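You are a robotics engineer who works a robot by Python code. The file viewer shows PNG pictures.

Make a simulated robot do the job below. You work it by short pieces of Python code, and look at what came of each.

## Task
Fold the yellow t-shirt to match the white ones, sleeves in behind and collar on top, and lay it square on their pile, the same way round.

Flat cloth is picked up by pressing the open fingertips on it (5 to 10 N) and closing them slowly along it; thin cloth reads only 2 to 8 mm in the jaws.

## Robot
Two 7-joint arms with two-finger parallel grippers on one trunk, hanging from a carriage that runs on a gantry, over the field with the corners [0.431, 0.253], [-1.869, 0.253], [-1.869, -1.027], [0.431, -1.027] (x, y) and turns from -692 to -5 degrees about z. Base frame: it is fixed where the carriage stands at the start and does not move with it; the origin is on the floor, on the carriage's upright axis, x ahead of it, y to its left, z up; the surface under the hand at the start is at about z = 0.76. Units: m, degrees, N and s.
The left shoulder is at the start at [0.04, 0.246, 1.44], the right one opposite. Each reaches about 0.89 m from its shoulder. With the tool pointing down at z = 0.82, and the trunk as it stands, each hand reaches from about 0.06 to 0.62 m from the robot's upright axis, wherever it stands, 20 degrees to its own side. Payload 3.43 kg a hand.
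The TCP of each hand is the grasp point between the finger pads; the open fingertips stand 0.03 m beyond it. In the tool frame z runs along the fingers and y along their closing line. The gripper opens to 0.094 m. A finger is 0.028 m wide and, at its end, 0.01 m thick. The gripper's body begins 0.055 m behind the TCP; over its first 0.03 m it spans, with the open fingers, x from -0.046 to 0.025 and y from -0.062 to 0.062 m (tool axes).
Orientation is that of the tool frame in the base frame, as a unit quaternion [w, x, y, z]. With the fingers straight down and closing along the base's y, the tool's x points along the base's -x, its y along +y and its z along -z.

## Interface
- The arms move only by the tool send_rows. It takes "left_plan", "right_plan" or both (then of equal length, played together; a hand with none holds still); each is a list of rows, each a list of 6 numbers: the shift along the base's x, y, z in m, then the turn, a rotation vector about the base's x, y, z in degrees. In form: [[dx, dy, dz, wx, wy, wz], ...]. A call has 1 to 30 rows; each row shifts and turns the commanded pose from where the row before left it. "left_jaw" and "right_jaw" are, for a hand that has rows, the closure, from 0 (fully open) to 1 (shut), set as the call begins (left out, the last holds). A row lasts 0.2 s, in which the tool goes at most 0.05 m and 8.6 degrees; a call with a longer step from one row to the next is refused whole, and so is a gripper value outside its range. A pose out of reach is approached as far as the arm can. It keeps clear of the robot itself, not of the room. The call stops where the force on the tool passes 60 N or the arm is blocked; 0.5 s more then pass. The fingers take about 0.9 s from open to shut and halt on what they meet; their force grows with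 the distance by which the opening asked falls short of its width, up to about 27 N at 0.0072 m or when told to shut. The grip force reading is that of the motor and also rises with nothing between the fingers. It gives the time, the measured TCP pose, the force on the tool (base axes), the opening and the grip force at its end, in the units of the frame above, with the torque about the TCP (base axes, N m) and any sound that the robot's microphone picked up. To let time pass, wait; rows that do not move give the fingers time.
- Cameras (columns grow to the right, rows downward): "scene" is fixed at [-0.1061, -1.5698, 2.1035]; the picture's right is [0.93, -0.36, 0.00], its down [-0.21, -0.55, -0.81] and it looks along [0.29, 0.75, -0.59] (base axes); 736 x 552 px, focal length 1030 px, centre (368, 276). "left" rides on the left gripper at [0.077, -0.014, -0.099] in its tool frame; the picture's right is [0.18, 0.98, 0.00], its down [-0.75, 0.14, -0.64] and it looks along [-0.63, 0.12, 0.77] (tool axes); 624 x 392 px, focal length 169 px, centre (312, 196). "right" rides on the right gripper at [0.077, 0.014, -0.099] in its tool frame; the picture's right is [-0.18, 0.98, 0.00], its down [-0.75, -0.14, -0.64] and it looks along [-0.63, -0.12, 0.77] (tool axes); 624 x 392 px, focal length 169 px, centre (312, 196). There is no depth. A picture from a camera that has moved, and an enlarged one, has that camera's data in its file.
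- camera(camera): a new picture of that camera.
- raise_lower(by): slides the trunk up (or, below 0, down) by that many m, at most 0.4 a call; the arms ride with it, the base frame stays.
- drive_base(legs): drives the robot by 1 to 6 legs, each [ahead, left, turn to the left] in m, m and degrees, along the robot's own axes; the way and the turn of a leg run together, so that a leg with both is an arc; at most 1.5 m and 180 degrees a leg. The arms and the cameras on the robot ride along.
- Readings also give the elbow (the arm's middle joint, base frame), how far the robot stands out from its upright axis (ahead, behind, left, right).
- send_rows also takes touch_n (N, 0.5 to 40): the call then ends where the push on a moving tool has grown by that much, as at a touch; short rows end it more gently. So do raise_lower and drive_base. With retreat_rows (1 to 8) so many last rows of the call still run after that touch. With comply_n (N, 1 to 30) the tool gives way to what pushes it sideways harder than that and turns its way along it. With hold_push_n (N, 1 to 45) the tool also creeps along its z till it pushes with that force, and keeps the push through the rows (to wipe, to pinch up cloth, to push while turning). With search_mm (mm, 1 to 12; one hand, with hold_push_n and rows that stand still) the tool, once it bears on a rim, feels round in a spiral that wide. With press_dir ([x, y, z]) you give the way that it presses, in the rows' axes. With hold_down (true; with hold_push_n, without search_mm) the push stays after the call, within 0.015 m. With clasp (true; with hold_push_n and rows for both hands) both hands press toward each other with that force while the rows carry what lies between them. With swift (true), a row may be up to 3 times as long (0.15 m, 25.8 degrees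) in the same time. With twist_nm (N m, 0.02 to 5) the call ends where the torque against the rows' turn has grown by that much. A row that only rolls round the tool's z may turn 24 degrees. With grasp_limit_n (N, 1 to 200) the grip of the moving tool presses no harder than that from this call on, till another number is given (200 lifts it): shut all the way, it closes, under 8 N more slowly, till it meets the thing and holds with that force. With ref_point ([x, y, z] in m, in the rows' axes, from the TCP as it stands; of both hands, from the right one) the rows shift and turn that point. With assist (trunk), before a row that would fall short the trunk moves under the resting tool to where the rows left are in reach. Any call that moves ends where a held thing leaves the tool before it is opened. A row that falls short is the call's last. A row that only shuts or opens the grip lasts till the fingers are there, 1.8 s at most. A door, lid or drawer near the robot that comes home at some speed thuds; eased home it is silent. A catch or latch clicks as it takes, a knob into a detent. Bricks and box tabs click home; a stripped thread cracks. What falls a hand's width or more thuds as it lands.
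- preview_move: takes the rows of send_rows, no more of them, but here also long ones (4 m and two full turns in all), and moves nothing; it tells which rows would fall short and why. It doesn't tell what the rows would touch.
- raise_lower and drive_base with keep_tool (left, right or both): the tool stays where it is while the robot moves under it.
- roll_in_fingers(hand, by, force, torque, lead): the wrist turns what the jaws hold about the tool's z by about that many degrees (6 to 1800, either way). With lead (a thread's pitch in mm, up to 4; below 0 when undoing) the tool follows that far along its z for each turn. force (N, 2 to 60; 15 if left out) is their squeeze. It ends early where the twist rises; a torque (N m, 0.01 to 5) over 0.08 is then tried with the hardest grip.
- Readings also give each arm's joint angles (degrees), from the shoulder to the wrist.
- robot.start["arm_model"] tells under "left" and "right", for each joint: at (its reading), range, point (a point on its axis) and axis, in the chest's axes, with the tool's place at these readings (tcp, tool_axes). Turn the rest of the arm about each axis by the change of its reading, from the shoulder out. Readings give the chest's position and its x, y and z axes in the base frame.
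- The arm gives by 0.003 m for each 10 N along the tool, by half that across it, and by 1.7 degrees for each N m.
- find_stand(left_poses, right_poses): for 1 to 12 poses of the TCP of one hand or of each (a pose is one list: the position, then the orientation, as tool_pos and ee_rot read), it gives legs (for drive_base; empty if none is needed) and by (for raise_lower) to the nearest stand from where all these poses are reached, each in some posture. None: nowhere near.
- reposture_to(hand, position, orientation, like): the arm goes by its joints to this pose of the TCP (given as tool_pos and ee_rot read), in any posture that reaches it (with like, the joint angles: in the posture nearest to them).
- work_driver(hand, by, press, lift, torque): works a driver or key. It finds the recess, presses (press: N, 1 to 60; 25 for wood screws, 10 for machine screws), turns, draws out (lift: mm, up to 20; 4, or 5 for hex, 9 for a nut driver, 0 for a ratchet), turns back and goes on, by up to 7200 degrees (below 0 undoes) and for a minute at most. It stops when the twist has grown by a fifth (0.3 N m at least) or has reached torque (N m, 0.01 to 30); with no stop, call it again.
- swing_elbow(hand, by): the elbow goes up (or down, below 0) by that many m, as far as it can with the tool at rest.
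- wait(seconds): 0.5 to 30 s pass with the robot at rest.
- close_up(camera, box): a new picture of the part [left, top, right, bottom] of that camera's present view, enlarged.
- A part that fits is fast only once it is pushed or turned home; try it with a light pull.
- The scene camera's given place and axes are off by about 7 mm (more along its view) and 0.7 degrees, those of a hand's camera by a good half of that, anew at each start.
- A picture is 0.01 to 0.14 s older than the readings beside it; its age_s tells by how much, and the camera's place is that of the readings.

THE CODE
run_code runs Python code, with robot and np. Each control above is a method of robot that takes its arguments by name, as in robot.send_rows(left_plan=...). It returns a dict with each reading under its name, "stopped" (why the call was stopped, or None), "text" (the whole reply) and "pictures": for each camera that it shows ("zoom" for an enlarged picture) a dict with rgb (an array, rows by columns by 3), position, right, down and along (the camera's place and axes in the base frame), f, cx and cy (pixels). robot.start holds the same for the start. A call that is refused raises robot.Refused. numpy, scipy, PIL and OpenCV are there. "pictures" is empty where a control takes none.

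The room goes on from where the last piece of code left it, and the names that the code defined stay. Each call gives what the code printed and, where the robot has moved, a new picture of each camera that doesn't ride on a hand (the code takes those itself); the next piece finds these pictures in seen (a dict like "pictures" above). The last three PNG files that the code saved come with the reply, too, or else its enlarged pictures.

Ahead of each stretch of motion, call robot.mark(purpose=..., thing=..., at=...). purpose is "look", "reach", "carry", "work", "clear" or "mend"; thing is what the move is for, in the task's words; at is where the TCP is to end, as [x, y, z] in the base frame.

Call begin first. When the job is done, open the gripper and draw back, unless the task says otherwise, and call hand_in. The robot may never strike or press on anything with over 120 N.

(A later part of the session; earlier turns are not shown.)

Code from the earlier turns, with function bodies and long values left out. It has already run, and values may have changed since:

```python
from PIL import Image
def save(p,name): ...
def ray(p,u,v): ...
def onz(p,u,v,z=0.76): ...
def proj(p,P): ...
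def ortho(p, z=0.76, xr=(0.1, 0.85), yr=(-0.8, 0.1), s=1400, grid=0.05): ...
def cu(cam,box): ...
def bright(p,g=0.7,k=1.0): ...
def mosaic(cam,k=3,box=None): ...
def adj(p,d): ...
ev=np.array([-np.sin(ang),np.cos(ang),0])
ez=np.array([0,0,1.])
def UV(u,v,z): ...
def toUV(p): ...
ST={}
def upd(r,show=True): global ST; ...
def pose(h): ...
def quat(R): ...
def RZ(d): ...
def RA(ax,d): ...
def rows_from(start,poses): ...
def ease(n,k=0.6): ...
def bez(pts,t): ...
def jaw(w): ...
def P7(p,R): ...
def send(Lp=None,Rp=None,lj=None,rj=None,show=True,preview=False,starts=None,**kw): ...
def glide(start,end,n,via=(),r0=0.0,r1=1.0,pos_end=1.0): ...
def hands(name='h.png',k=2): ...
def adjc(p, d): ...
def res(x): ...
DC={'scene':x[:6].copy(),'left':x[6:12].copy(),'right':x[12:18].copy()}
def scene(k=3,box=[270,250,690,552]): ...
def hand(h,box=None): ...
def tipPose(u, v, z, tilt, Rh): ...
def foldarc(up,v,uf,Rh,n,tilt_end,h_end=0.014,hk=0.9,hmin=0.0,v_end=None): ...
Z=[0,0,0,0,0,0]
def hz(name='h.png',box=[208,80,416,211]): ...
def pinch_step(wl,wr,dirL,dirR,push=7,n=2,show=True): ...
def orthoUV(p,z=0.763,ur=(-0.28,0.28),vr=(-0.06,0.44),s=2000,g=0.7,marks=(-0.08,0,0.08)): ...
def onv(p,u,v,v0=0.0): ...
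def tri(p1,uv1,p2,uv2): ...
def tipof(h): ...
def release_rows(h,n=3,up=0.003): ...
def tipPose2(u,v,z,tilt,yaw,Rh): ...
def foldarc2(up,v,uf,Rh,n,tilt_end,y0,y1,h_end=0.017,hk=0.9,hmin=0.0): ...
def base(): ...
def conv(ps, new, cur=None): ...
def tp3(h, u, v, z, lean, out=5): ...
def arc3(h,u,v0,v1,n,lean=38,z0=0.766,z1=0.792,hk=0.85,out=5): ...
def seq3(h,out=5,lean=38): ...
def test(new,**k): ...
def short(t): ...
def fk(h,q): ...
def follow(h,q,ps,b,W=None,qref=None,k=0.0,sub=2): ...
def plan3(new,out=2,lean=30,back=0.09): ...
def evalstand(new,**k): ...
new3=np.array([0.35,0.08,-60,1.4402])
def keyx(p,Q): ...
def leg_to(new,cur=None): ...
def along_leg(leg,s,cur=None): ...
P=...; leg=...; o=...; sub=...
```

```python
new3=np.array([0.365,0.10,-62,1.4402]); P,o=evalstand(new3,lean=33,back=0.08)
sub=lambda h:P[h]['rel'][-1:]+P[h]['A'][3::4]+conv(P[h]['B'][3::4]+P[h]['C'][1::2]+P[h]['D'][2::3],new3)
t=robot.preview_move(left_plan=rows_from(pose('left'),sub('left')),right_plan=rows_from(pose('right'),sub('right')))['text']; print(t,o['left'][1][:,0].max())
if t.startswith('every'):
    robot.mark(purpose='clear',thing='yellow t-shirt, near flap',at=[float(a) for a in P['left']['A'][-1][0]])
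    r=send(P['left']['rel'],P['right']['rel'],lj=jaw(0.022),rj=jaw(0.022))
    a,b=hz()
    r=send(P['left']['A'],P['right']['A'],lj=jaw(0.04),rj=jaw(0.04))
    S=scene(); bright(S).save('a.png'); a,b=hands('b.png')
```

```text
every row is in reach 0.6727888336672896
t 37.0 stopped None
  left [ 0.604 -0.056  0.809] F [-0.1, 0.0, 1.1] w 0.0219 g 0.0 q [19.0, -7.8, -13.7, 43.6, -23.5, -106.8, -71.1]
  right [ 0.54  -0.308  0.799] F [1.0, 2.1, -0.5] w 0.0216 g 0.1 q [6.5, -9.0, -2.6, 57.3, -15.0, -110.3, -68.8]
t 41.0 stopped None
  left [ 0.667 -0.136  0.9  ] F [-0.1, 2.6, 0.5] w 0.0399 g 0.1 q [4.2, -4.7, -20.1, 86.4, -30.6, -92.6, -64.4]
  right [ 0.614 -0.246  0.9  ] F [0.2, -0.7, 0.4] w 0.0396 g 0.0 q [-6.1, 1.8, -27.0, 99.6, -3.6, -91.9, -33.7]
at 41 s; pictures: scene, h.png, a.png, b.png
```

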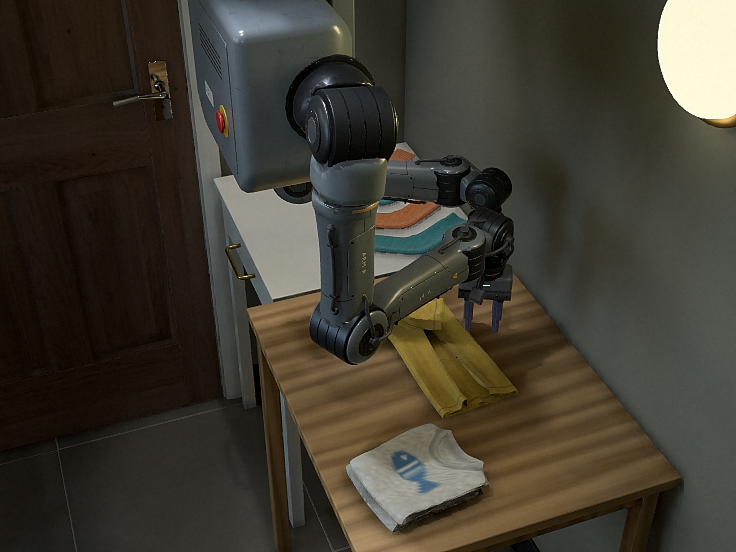

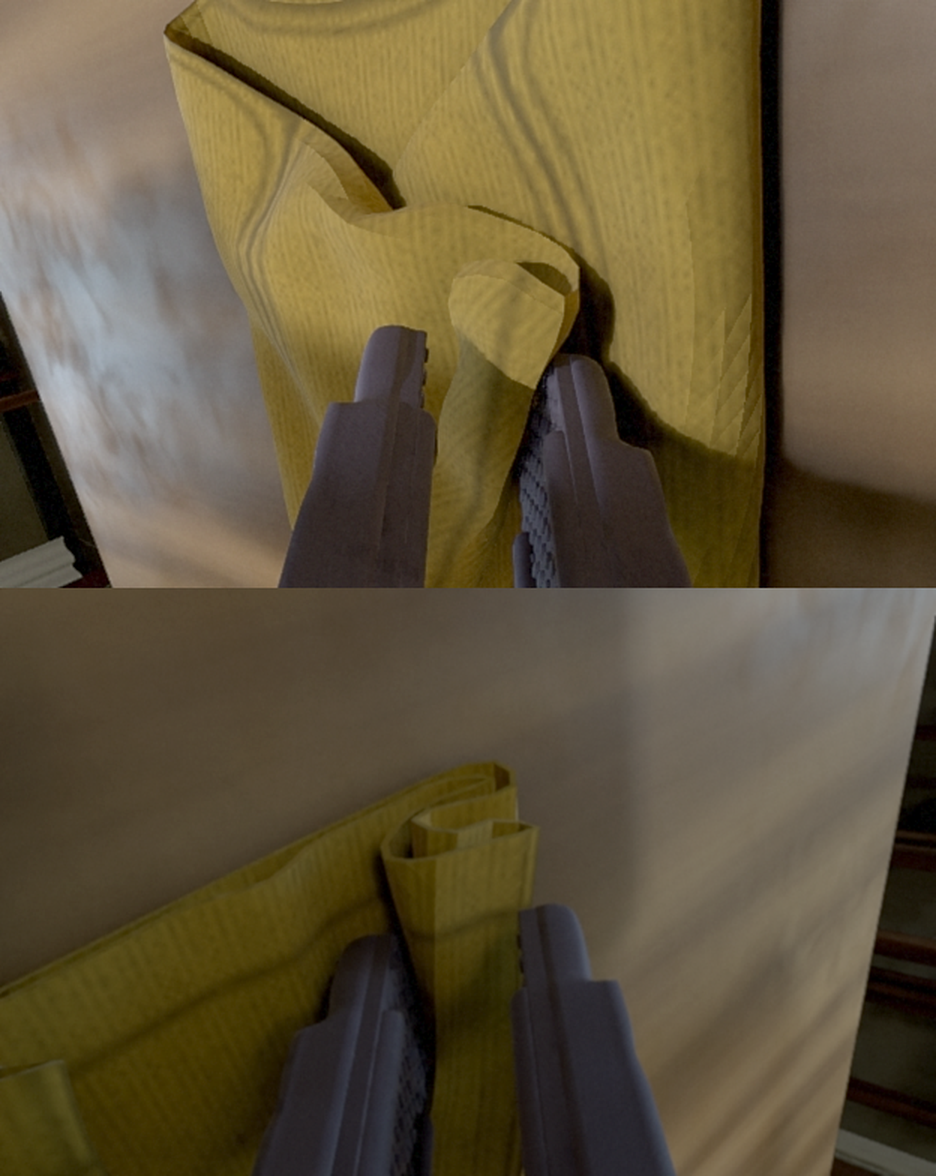

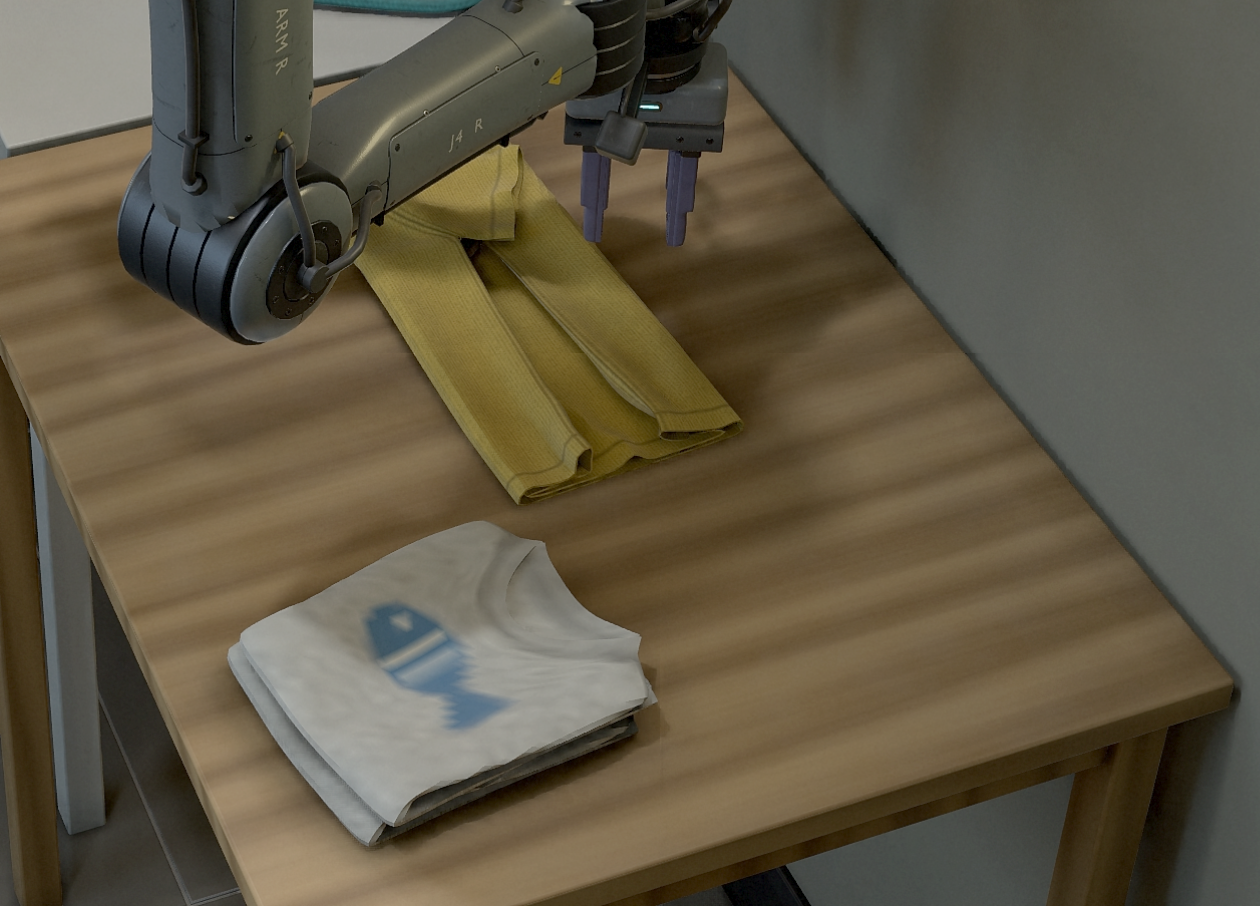

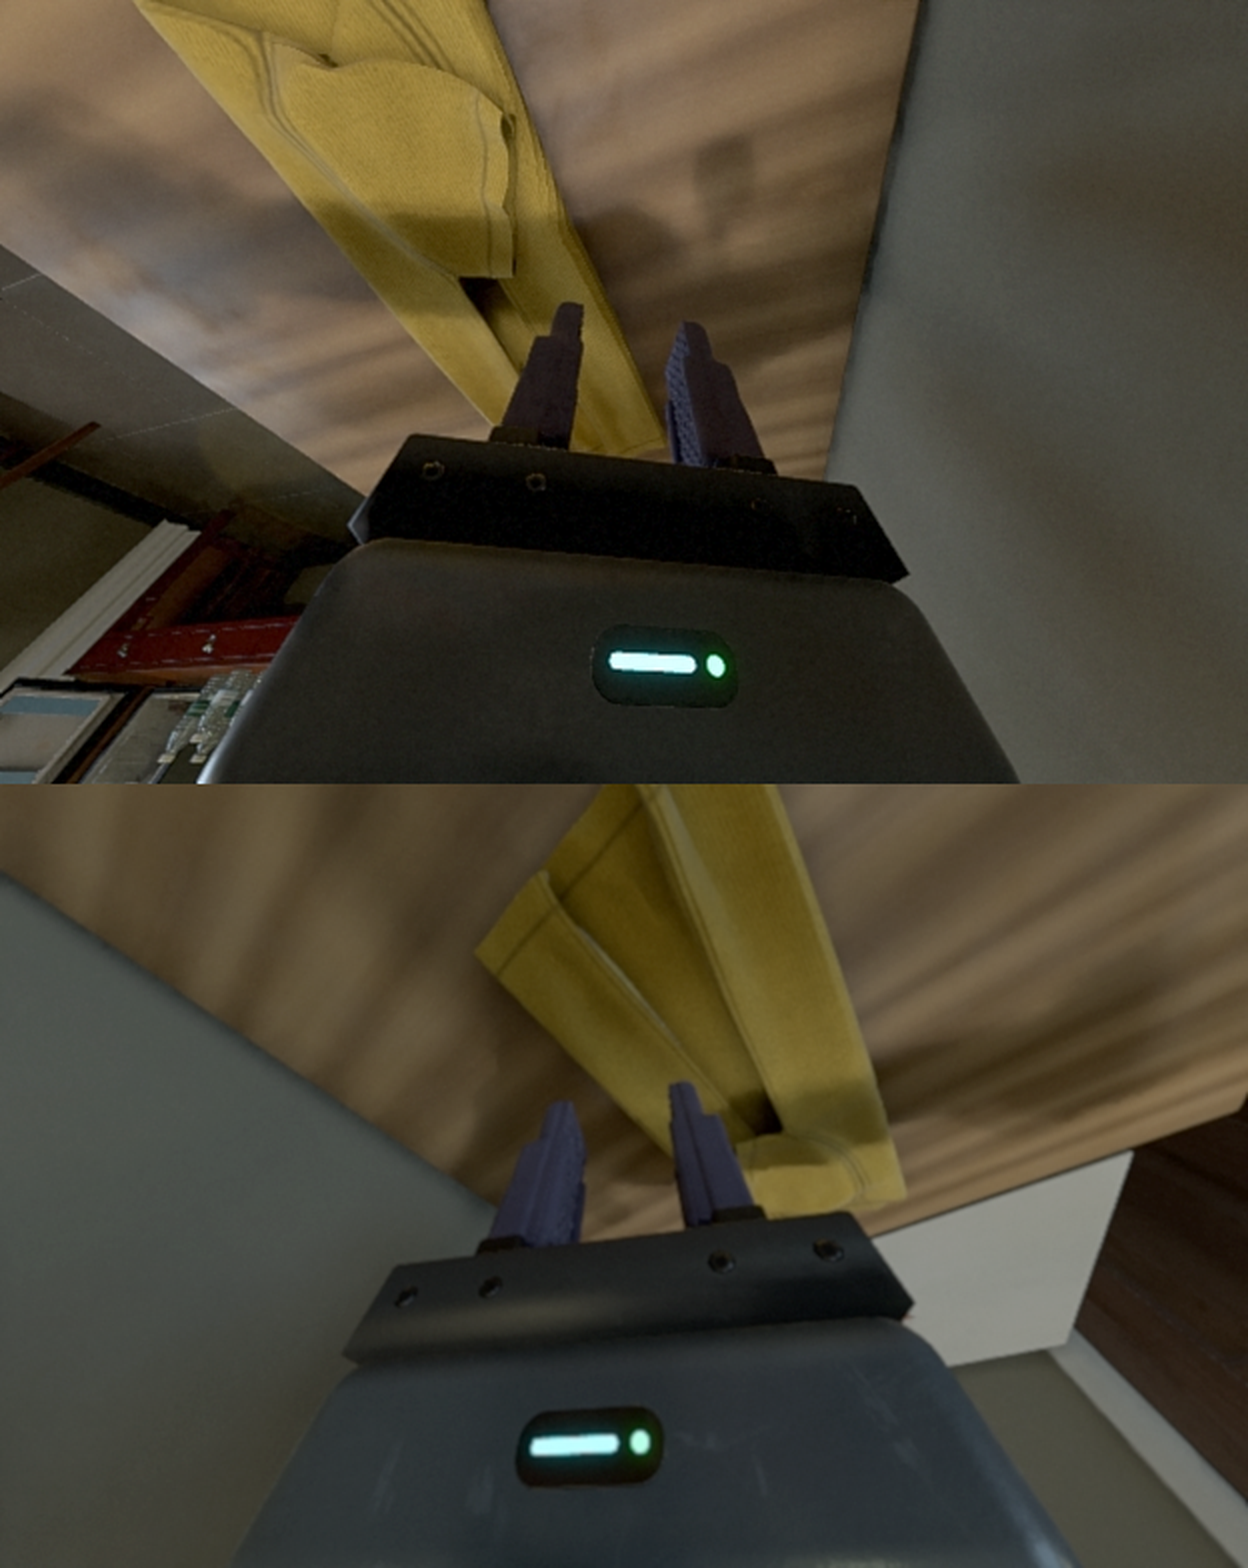

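```python
robot.mark(purpose='reach',thing='yellow t-shirt, hem',at=[0.592,-0.242,0.90])
leg=leg_to(new3); r=upd(robot.drive_base(legs=[leg])); print(r['robot x, y, heading'],r['left_elbow'],r['stands out'],r['text'].split('\n')[-1])
S=scene(); bright(S).save('a.png'); orthoUV(S,0.767,ur=(-0.2,0.2)).save('c.png'); a,b=hands('b.png')
```

```text
t 44.3 stopped None
  left [ 0.596 -0.238  0.9  ] F [1.1, 0.5, 0.1] w 0.0399 g 0.1 q [4.2, -4.8, -20.0, 86.6, -30.6, -92.8, -64.5]
  right [ 0.475 -0.243  0.899] F [2.2, 0.5, -0.6] w 0.0396 g 0.1 q [-6.1, 1.8, -27.1, 99.4, -3.6, -91.9, -33.7]
[0.3662, 0.1031, -62.0] [0.596, 0.115, 1.107] [0.46, 0.09, 0.31, 0.31] chest axes: [[0.4688, -0.8833, -0.0001], [0.8833, 0.4688, 0.0], [0.0, -0.0001, 1.0]]
at 44 s; pictures: scene, a.png, c.png, b.png
```

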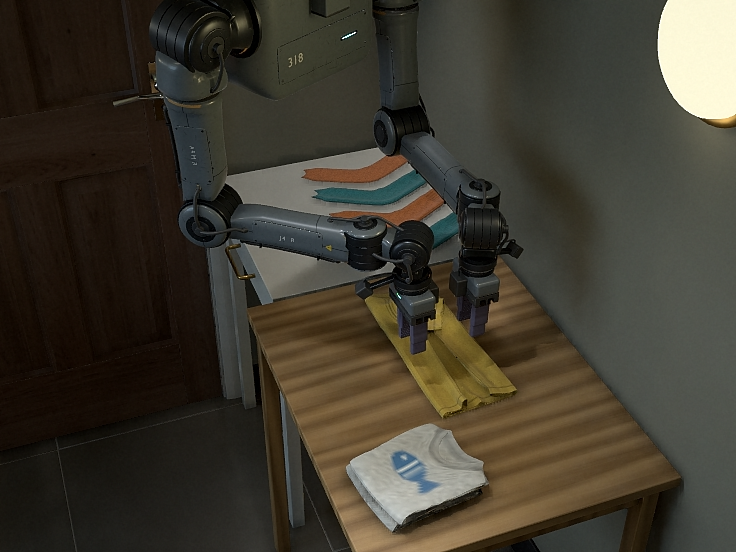

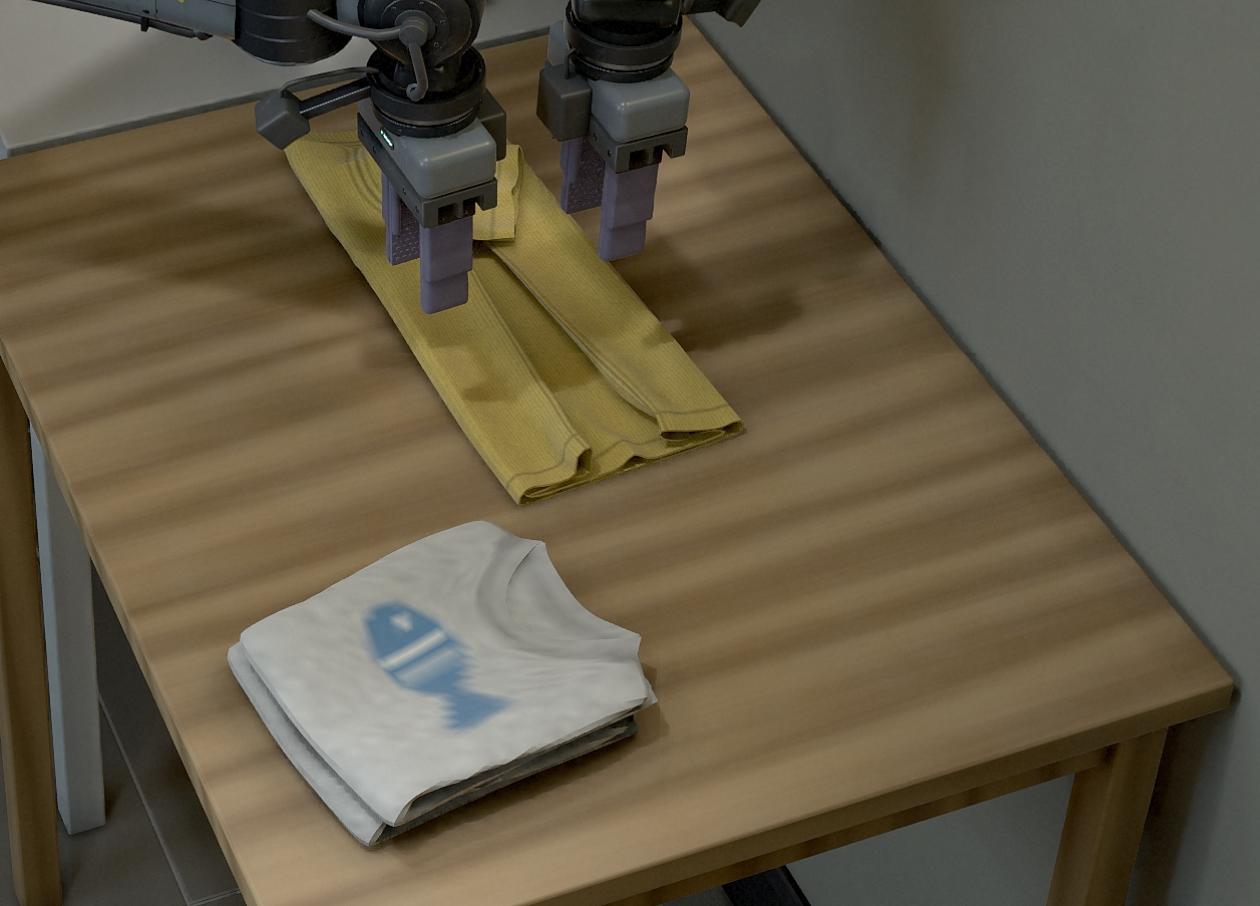

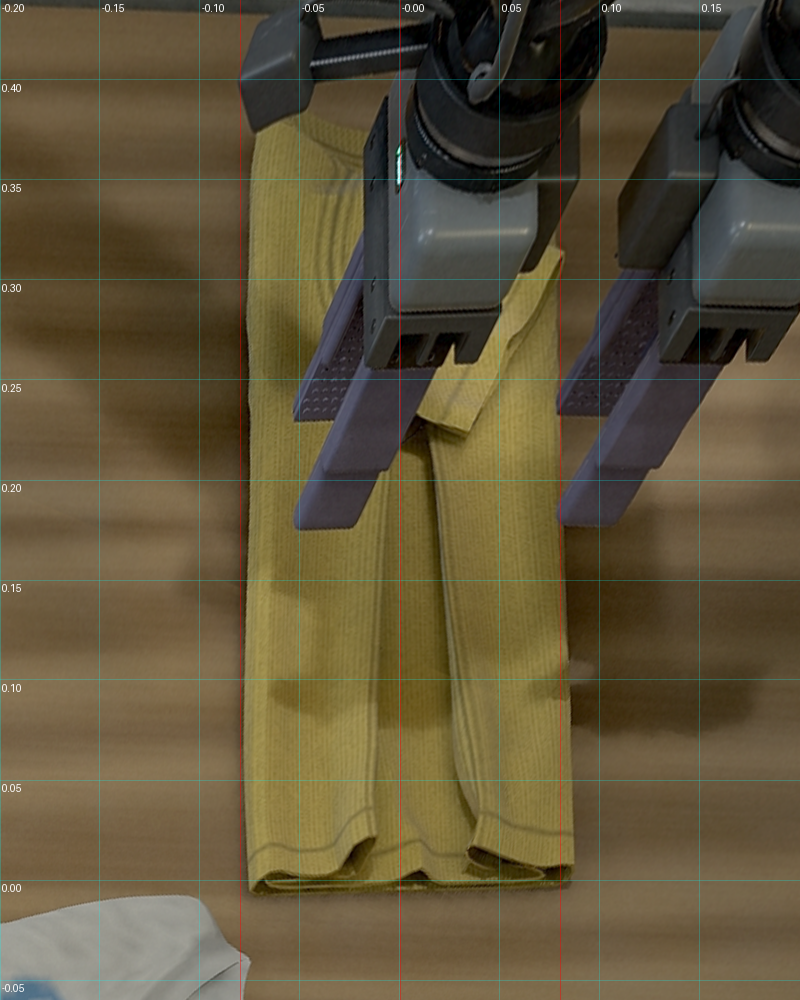

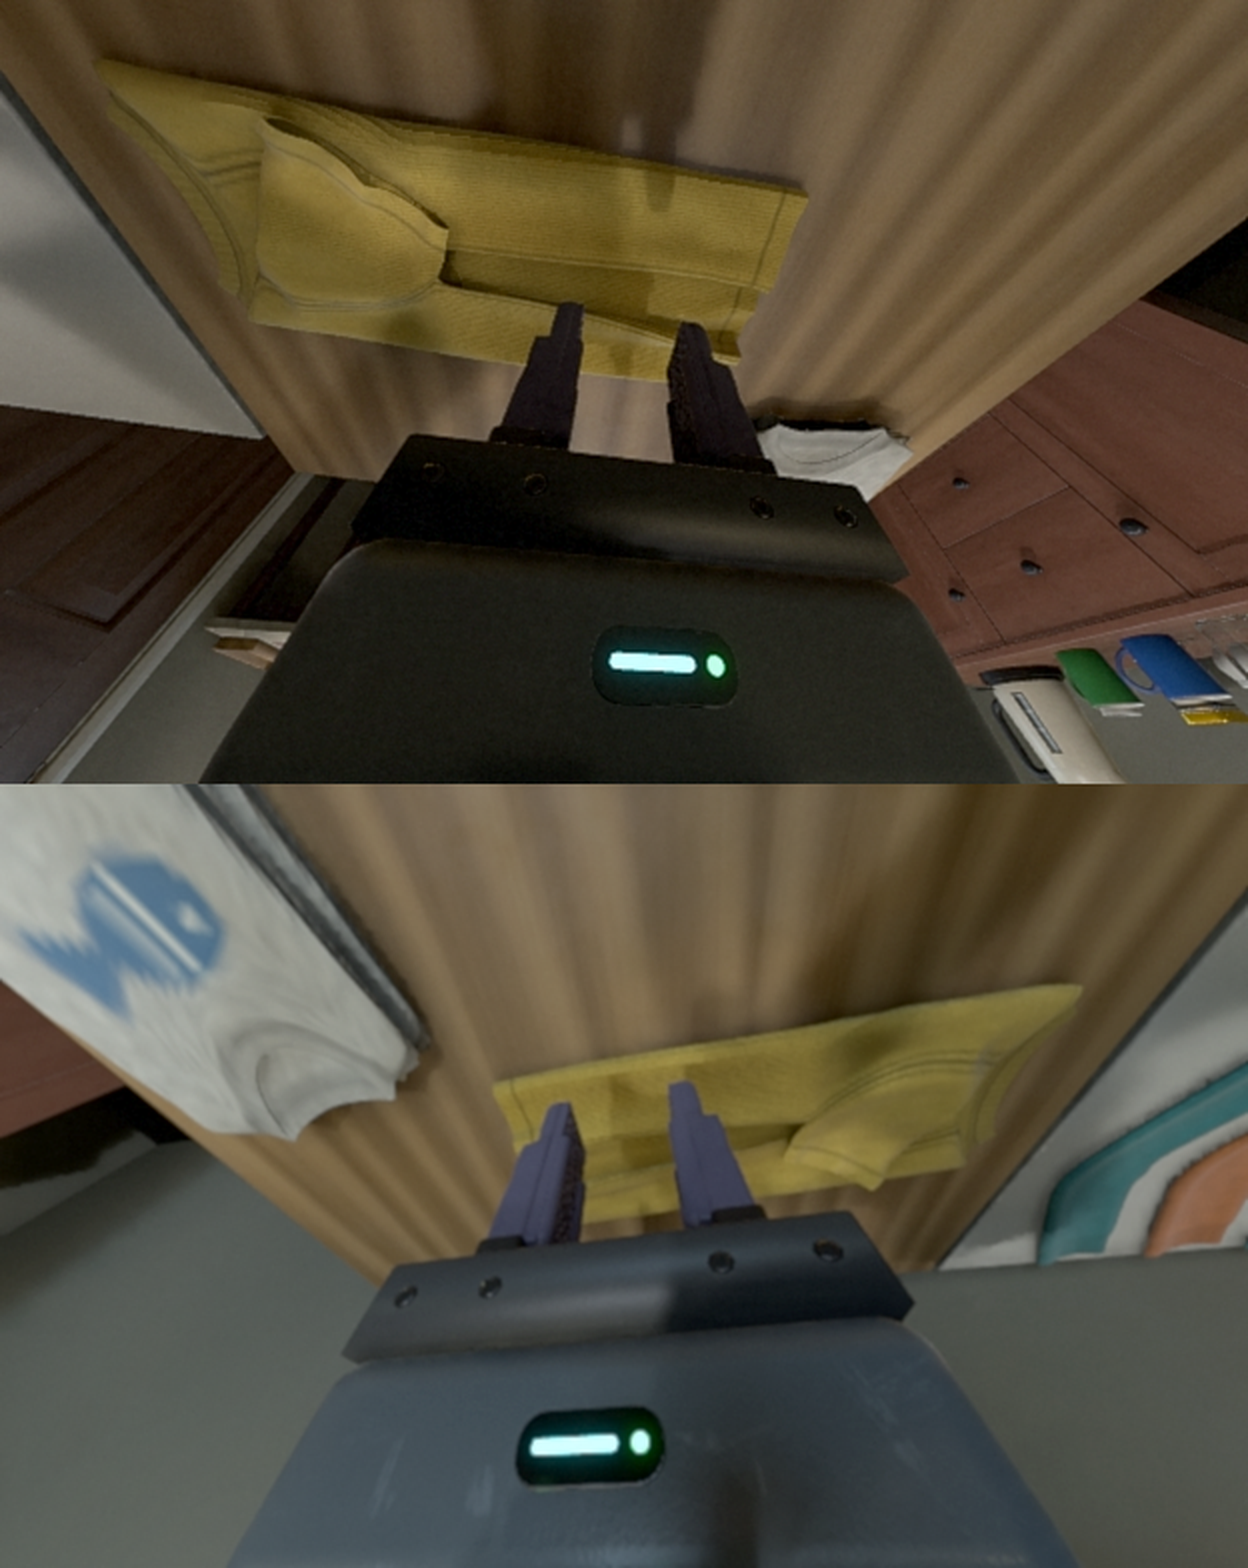

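```python
ML4=adjc(mosaic('left',3,[20,10,436,210]),DC['left']); MR4=adjc(mosaic('right',3,[200,70,600,240]),DC['right'])
bright(ML4,0.7).save('a.png'); bright(MR4,0.8).save('b.png')
z=cu('scene',[430,365,525,436]); zc=adjc(z,DC['scene']); I=bright(z,0.6); I.resize((1104,828),Image.LANCZOS).save('c.png')
```

```text
at 44 s; pictures: a.png, b.png, c.png
```

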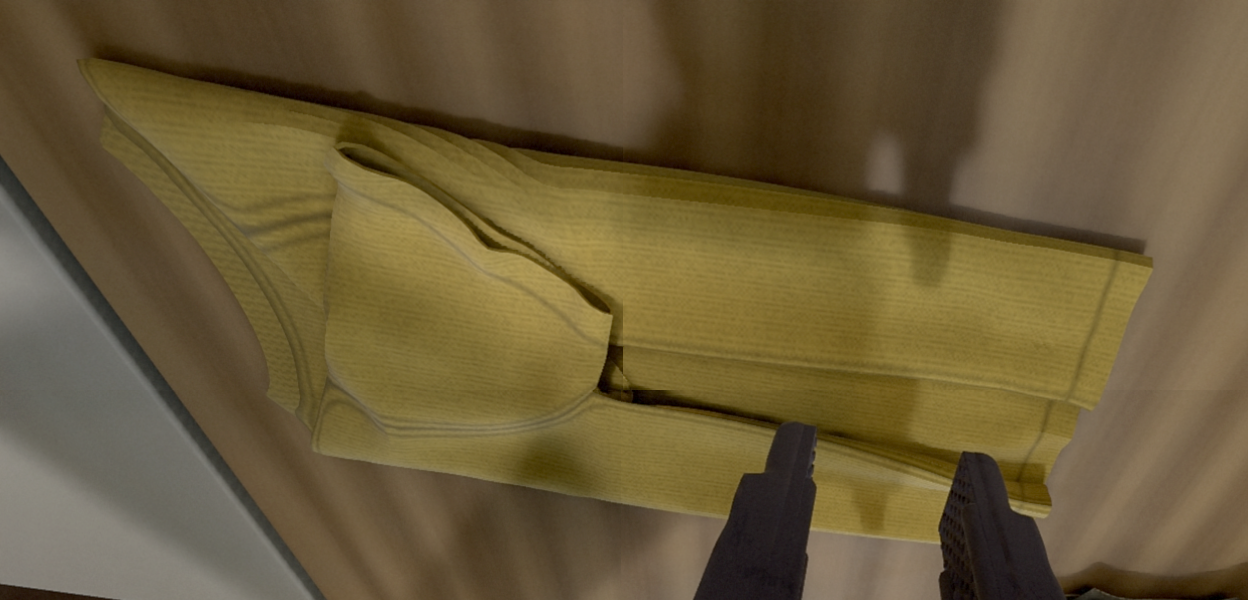

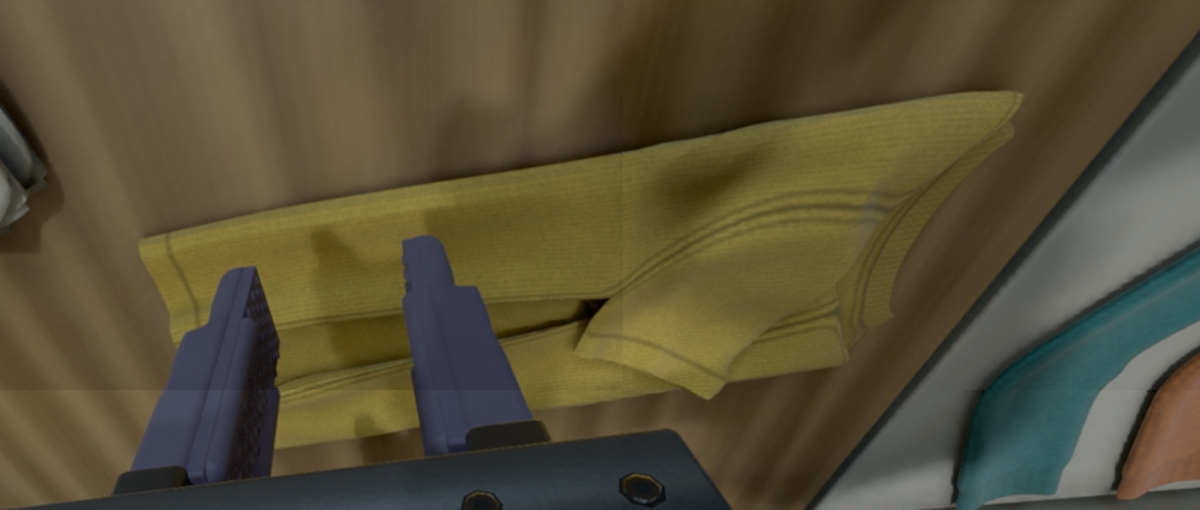

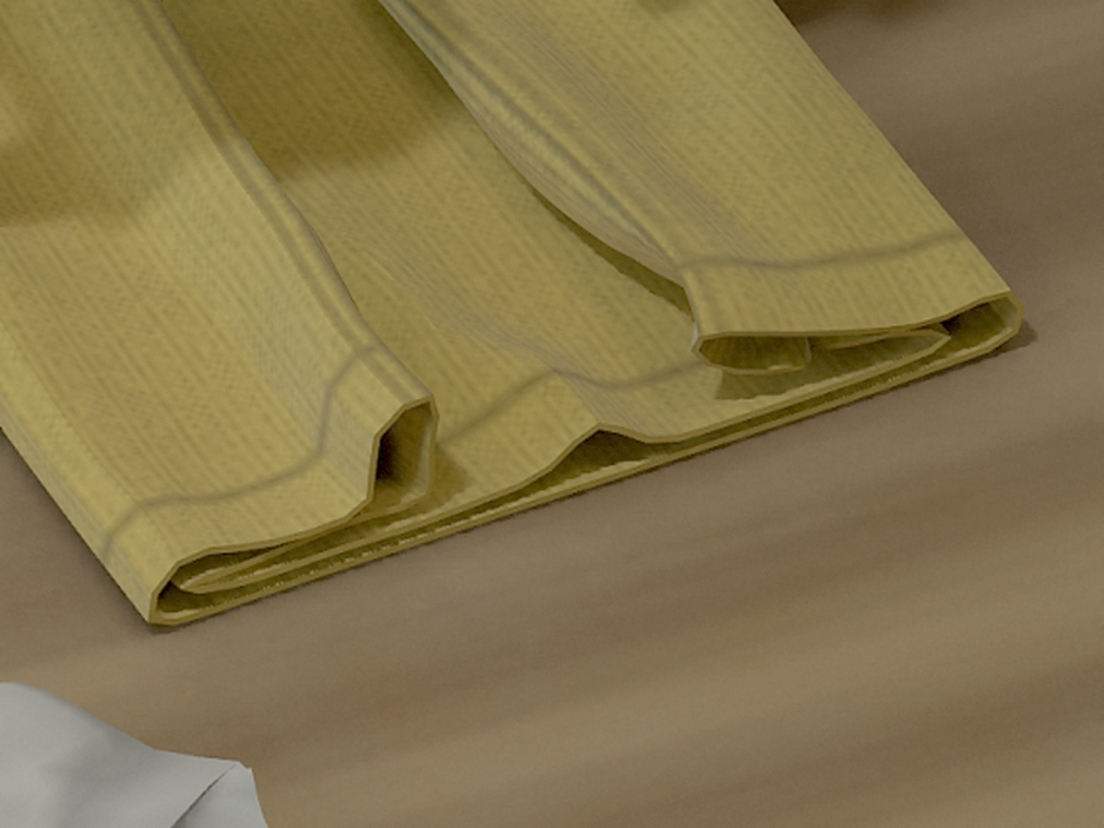

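```python
np.set_printoptions(precision=4)
print('sleeve tip',tri(ML4,(337,147),MR4,(710,400)),'low',tri(ML4,(612,314),MR4,(576,354)),'armpit',tri(ML4,(598,390),MR4,(606,299)))
print('shoulder far',tri(ML4,(80,61),MR4,(848,362)),'near',tri(ML4,(314,450),MR4,(1023,95)))
print('collar far',tri(ML4,(101,146),MR4,(893,316)),'near',tri(ML4,(268,395),MR4,(1014,134)))
print('hem far',tri(ML4,(1153,261),zc,(1018/1.5,300/1.5)),'hem near',tri(MR4,(139,242),zc,(151/1.5,605/1.5)))
print('flap far',tri(ML4,(1094,409),zc,(698/1.5,345/1.5)),'flap near',tri(ML4,(1050,510),zc,(432/1.5,400/1.5)))
for uv in[(160,624),(1010,340),(600,490)]: print(toUV(onz(zc,uv[0]/1.5,uv[1]/1.5,0.761)))
```

```text
sleeve tip (array([0.069 , 0.2878, 0.7888]), np.float64(0.0029322946910369293)) low (array([0.0287, 0.2125, 0.7788]), np.float64(0.002191729107952858)) armpit (array([-0.0059,  0.2234,  0.7789]), np.float64(0.0010923636160580534))
shoulder far (array([0.0742, 0.3761, 0.7687]), np.float64(0.002331976327145176)) near (array([-0.0699,  0.376 ,  0.7714]), np.float64(0.00027970408687112887))
collar far (array([0.0487, 0.3934, 0.7625]), np.float64(0.00037913611652738087)) near (array([-0.0485,  0.3944,  0.7609]), np.float64(0.001336092614854912))
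hem far (array([0.0846, 0.0028, 0.7698]), np.float64(0.0007517101320236468)) hem near (array([-0.0731, -0.0019,  0.7655]), np.float64(0.0007246828899797956))
flap far (array([0.0267, 0.0032, 0.7806]), np.float64(0.0010958542928164894)) flap near (array([-0.0235,  0.0029,  0.788 ]), np.float64(0.0025355982722023687))
[-0.071  -0.0021  0.761 ]
[0.0845 0.0028 0.761 ]
[ 0.007  -0.0022  0.761 ]
at 44 s; pictures: none, as the robot has not moved
```

```python
OUT=2
gL3=tp3('left',0.064,0.031,0.778,0,OUT); gR3=tp3('right',-0.052,0.028,0.778,0,OUT)
BL=glide(pose('left'),gL3,8,via=[gL3[0]+ez*0.075]); BR=glide(pose('right'),gR3,8,via=[gR3[0]+ez*0.075])
def arc3b(h,u0,u1,v0,v1,n,lean=33,z0=0.766,z1=0.792,hk=0.87,out=OUT):
    r=(v1-v0)/2; c=(v0+v1)/2; o=[]
    for t in ease(n,0.55):
        th=np.pi*t; s=np.clip((t-0.1)/0.85,0,1)
        o.append(tp3(h,u0+(u1-u0)*t,c-r*np.cos(th)*(1-0.15*np.sin(th)),z0+hk*r*np.sin(th)+(z1-z0)*t,lean*s,out))
    return o
CL=arc3b('left',0.064,0.060,0.048,0.338,28); CR=arc3b('right',-0.052,-0.056,0.045,0.338,28)
r=send(BL+[tp3('left',0.064,0.048,0.764,0,OUT)]+CL[1::2],BR+[tp3('right',-0.052,0.045,0.764,0,OUT)]+CR[1::2],preview=True)
s=follow('left',ST['left_joint angles'],BL+CL,base()); print(max(b[3][0] for _,b in s),np.round(s[8][0]),np.round(s[-1][0]))
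```

```text
every row is in reach
0.6750072262639575 [ 20.  -3. -25.  53. -24. -71. -69.] [-40.  31. -27. 107.   3. -26. -78.]
at 44 s; pictures: scene
```

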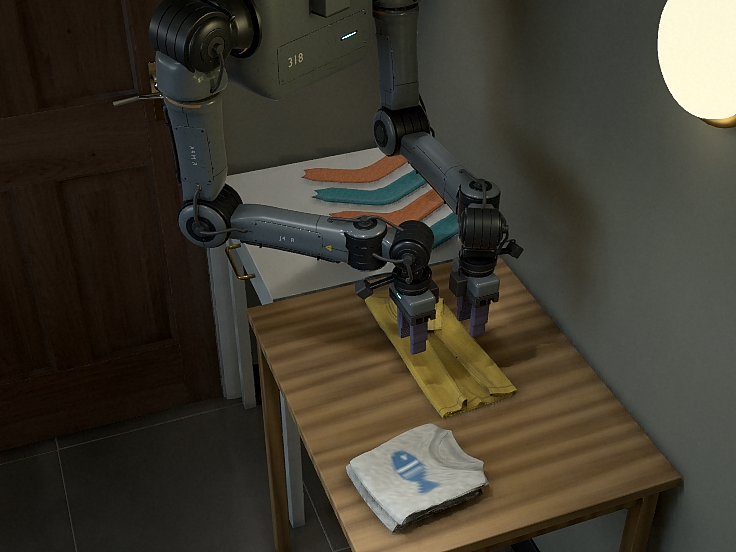

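```python
gL3=tp3('left',0.064,0.031,0.769,0,OUT); gR3=tp3('right',-0.052,0.028,0.769,0,OUT)
BL=glide(pose('left'),gL3,9,via=[gL3[0]+ez*0.085,gL3[0]+ez*0.04]); BR=glide(pose('right'),gR3,9,via=[gR3[0]+ez*0.085,gR3[0]+ez*0.04])
robot.mark(purpose='reach',thing='yellow t-shirt, hem corners',at=[float(a) for a in gL3[0]-ez*0.004])
r=send(BL,BR,lj=jaw(0.043),rj=jaw(0.043))
r=upd(robot.send_rows(left_plan=[Z]*6,right_plan=[Z]*6,hold_push_n=8))
print(tipof('left'),tipof('right'))
a,b=hz()
def sz(box,name='c.png',g=0.6):
    z=cu('scene',box); I=bright(z,g); I.resize((1104,828),Image.LANCZOS).save(name); return adjc(z,DC['scene'])
zc=sz([425,355,533,436])
```

```text
t 46.5 stopped None
  left [ 0.6349 -0.3062  0.7997] F [1.4, -0.3, 2.8] w 0.0429 g 0.0 q [24.2, -4.9, -26.5, 45.8, -22.5, -67.9, -68.3]
  right [ 0.5167 -0.314   0.7994] F [1.6, 0.7, 0.8] w 0.0426 g 0.1 q [9.3, -3.9, -23.0, 65.1, -4.9, -73.5, -36.4]
t 47.9 stopped None
  left [ 0.6343 -0.3065  0.7953] F [0.8, 1.0, 6.6] w 0.0429 g 0.0 q [24.7, -5.1, -26.9, 44.2, -22.0, -66.9, -68.6]
  right [ 0.517  -0.3145  0.7948] F [-0.1, 1.7, 7.9] w 0.0426 g 0.0 q [9.7, -4.0, -23.1, 63.7, -4.9, -72.6, -36.4]
[0.0641 0.0306 0.7653] [-0.0514  0.0273  0.7648]
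at 48 s; pictures: scene, h.png, c.png
```

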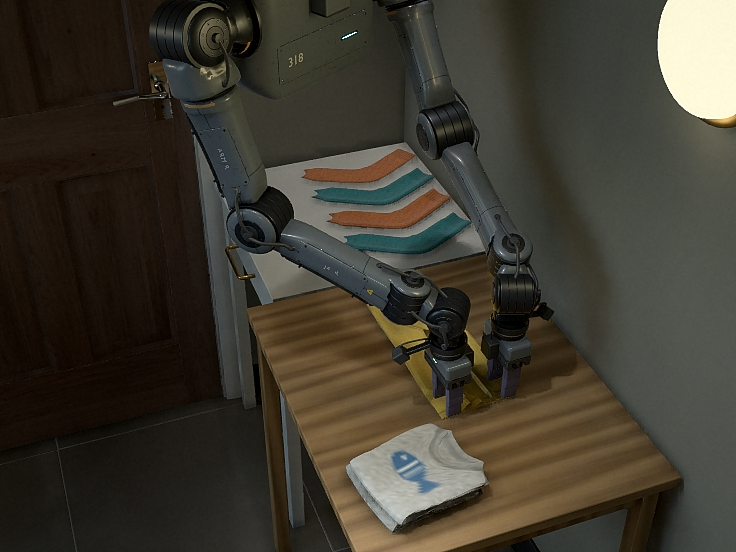

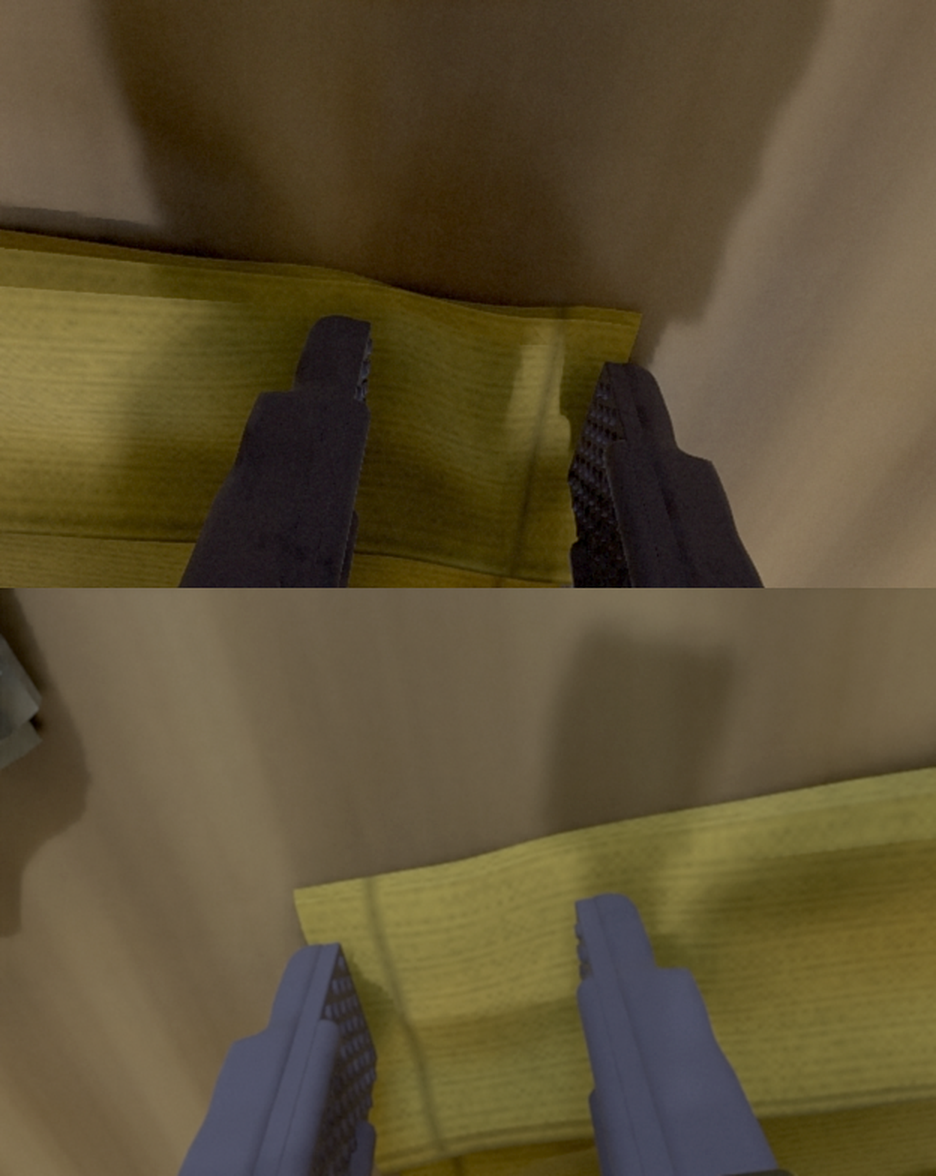

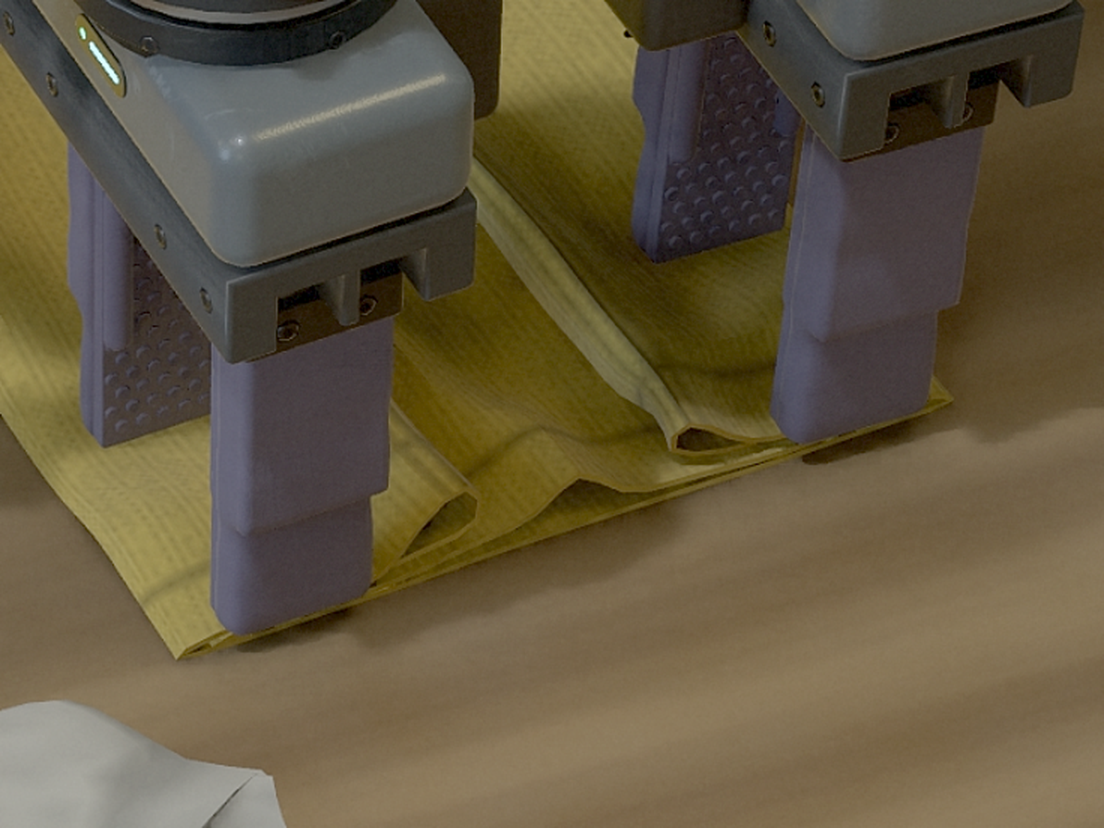

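```python
robot.mark(purpose='work',thing='yellow t-shirt: pinch up hem corners',at=[float(a) for a in UV(0.064,0.047,0.795)])
r=pinch_step(0.033,0.033,ev*1.3,ev*1.3,push=8)
r=pinch_step(0.023,0.023,ev*1.1,ev*1.1,push=8)
a,b=hz('b.png')
r=pinch_step(0.014,0.014,ev*1.0,ev*1.0,push=8)
r=pinch_step(0.0,0.0,ev*0.6,ev*0.6,push=8,n=3)
print(tipof('left'),tipof('right'))
a,b=hz(); zc=sz([425,345,533,426])
```

```text
t 49.0 stopped None
  left [ 0.6341 -0.3021  0.7951] F [0.4, -1.3, 4.5] w 0.033 g 0.7 q [23.4, -4.5, -26.9, 46.3, -22.4, -67.3, -68.1]
  right [ 0.5177 -0.3106  0.7951] F [-0.7, -2.5, 5.7] w 0.0327 g 0.1 q [9.1, -3.9, -23.8, 64.5, -4.4, -72.6, -36.0]
t 50.1 stopped None
  left [ 0.6339 -0.2979  0.7945] F [1.7, -0.5, 8.7] w 0.0234 g 0.8 q [22.6, -4.2, -26.5, 47.3, -23.1, -67.7, -67.9]
  right [ 0.5178 -0.3051  0.7948] F [0.4, -3.3, 9.3] w 0.0231 g 0.9 q [8.4, -3.7, -24.6, 65.3, -4.0, -72.6, -35.6]
t 51.1 stopped None
  left [ 0.6343 -0.2934  0.7945] F [1.3, -2.7, 9.1] w 0.0138 g 1.1 q [21.4, -3.5, -26.4, 49.3, -23.5, -68.0, -67.6]
  right [ 0.5177 -0.3006  0.7949] F [0.2, -3.1, 8.9] w 0.0138 g 2.0 q [7.9, -3.6, -25.1, 66.0, -3.7, -72.8, -35.3]
t 56.8 stopped None
  left [ 0.6337 -0.2907  0.7947] F [2.6, -1.9, 5.7] w 0.0039 g 27.0 q [21.0, -3.3, -26.8, 50.1, -23.5, -68.6, -67.2]
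  right [ 0.5176 -0.299   0.795 ] F [1.2, -2.3, 6.6] w 0.0081 g 11.8 q [7.7, -3.5, -25.4, 66.2, -3.6, -73.0, -35.1]
[0.0641 0.0464 0.7647] [-0.0502  0.0426  0.765 ]
at 57 s; pictures: scene, b.png, h.png, c.png
```

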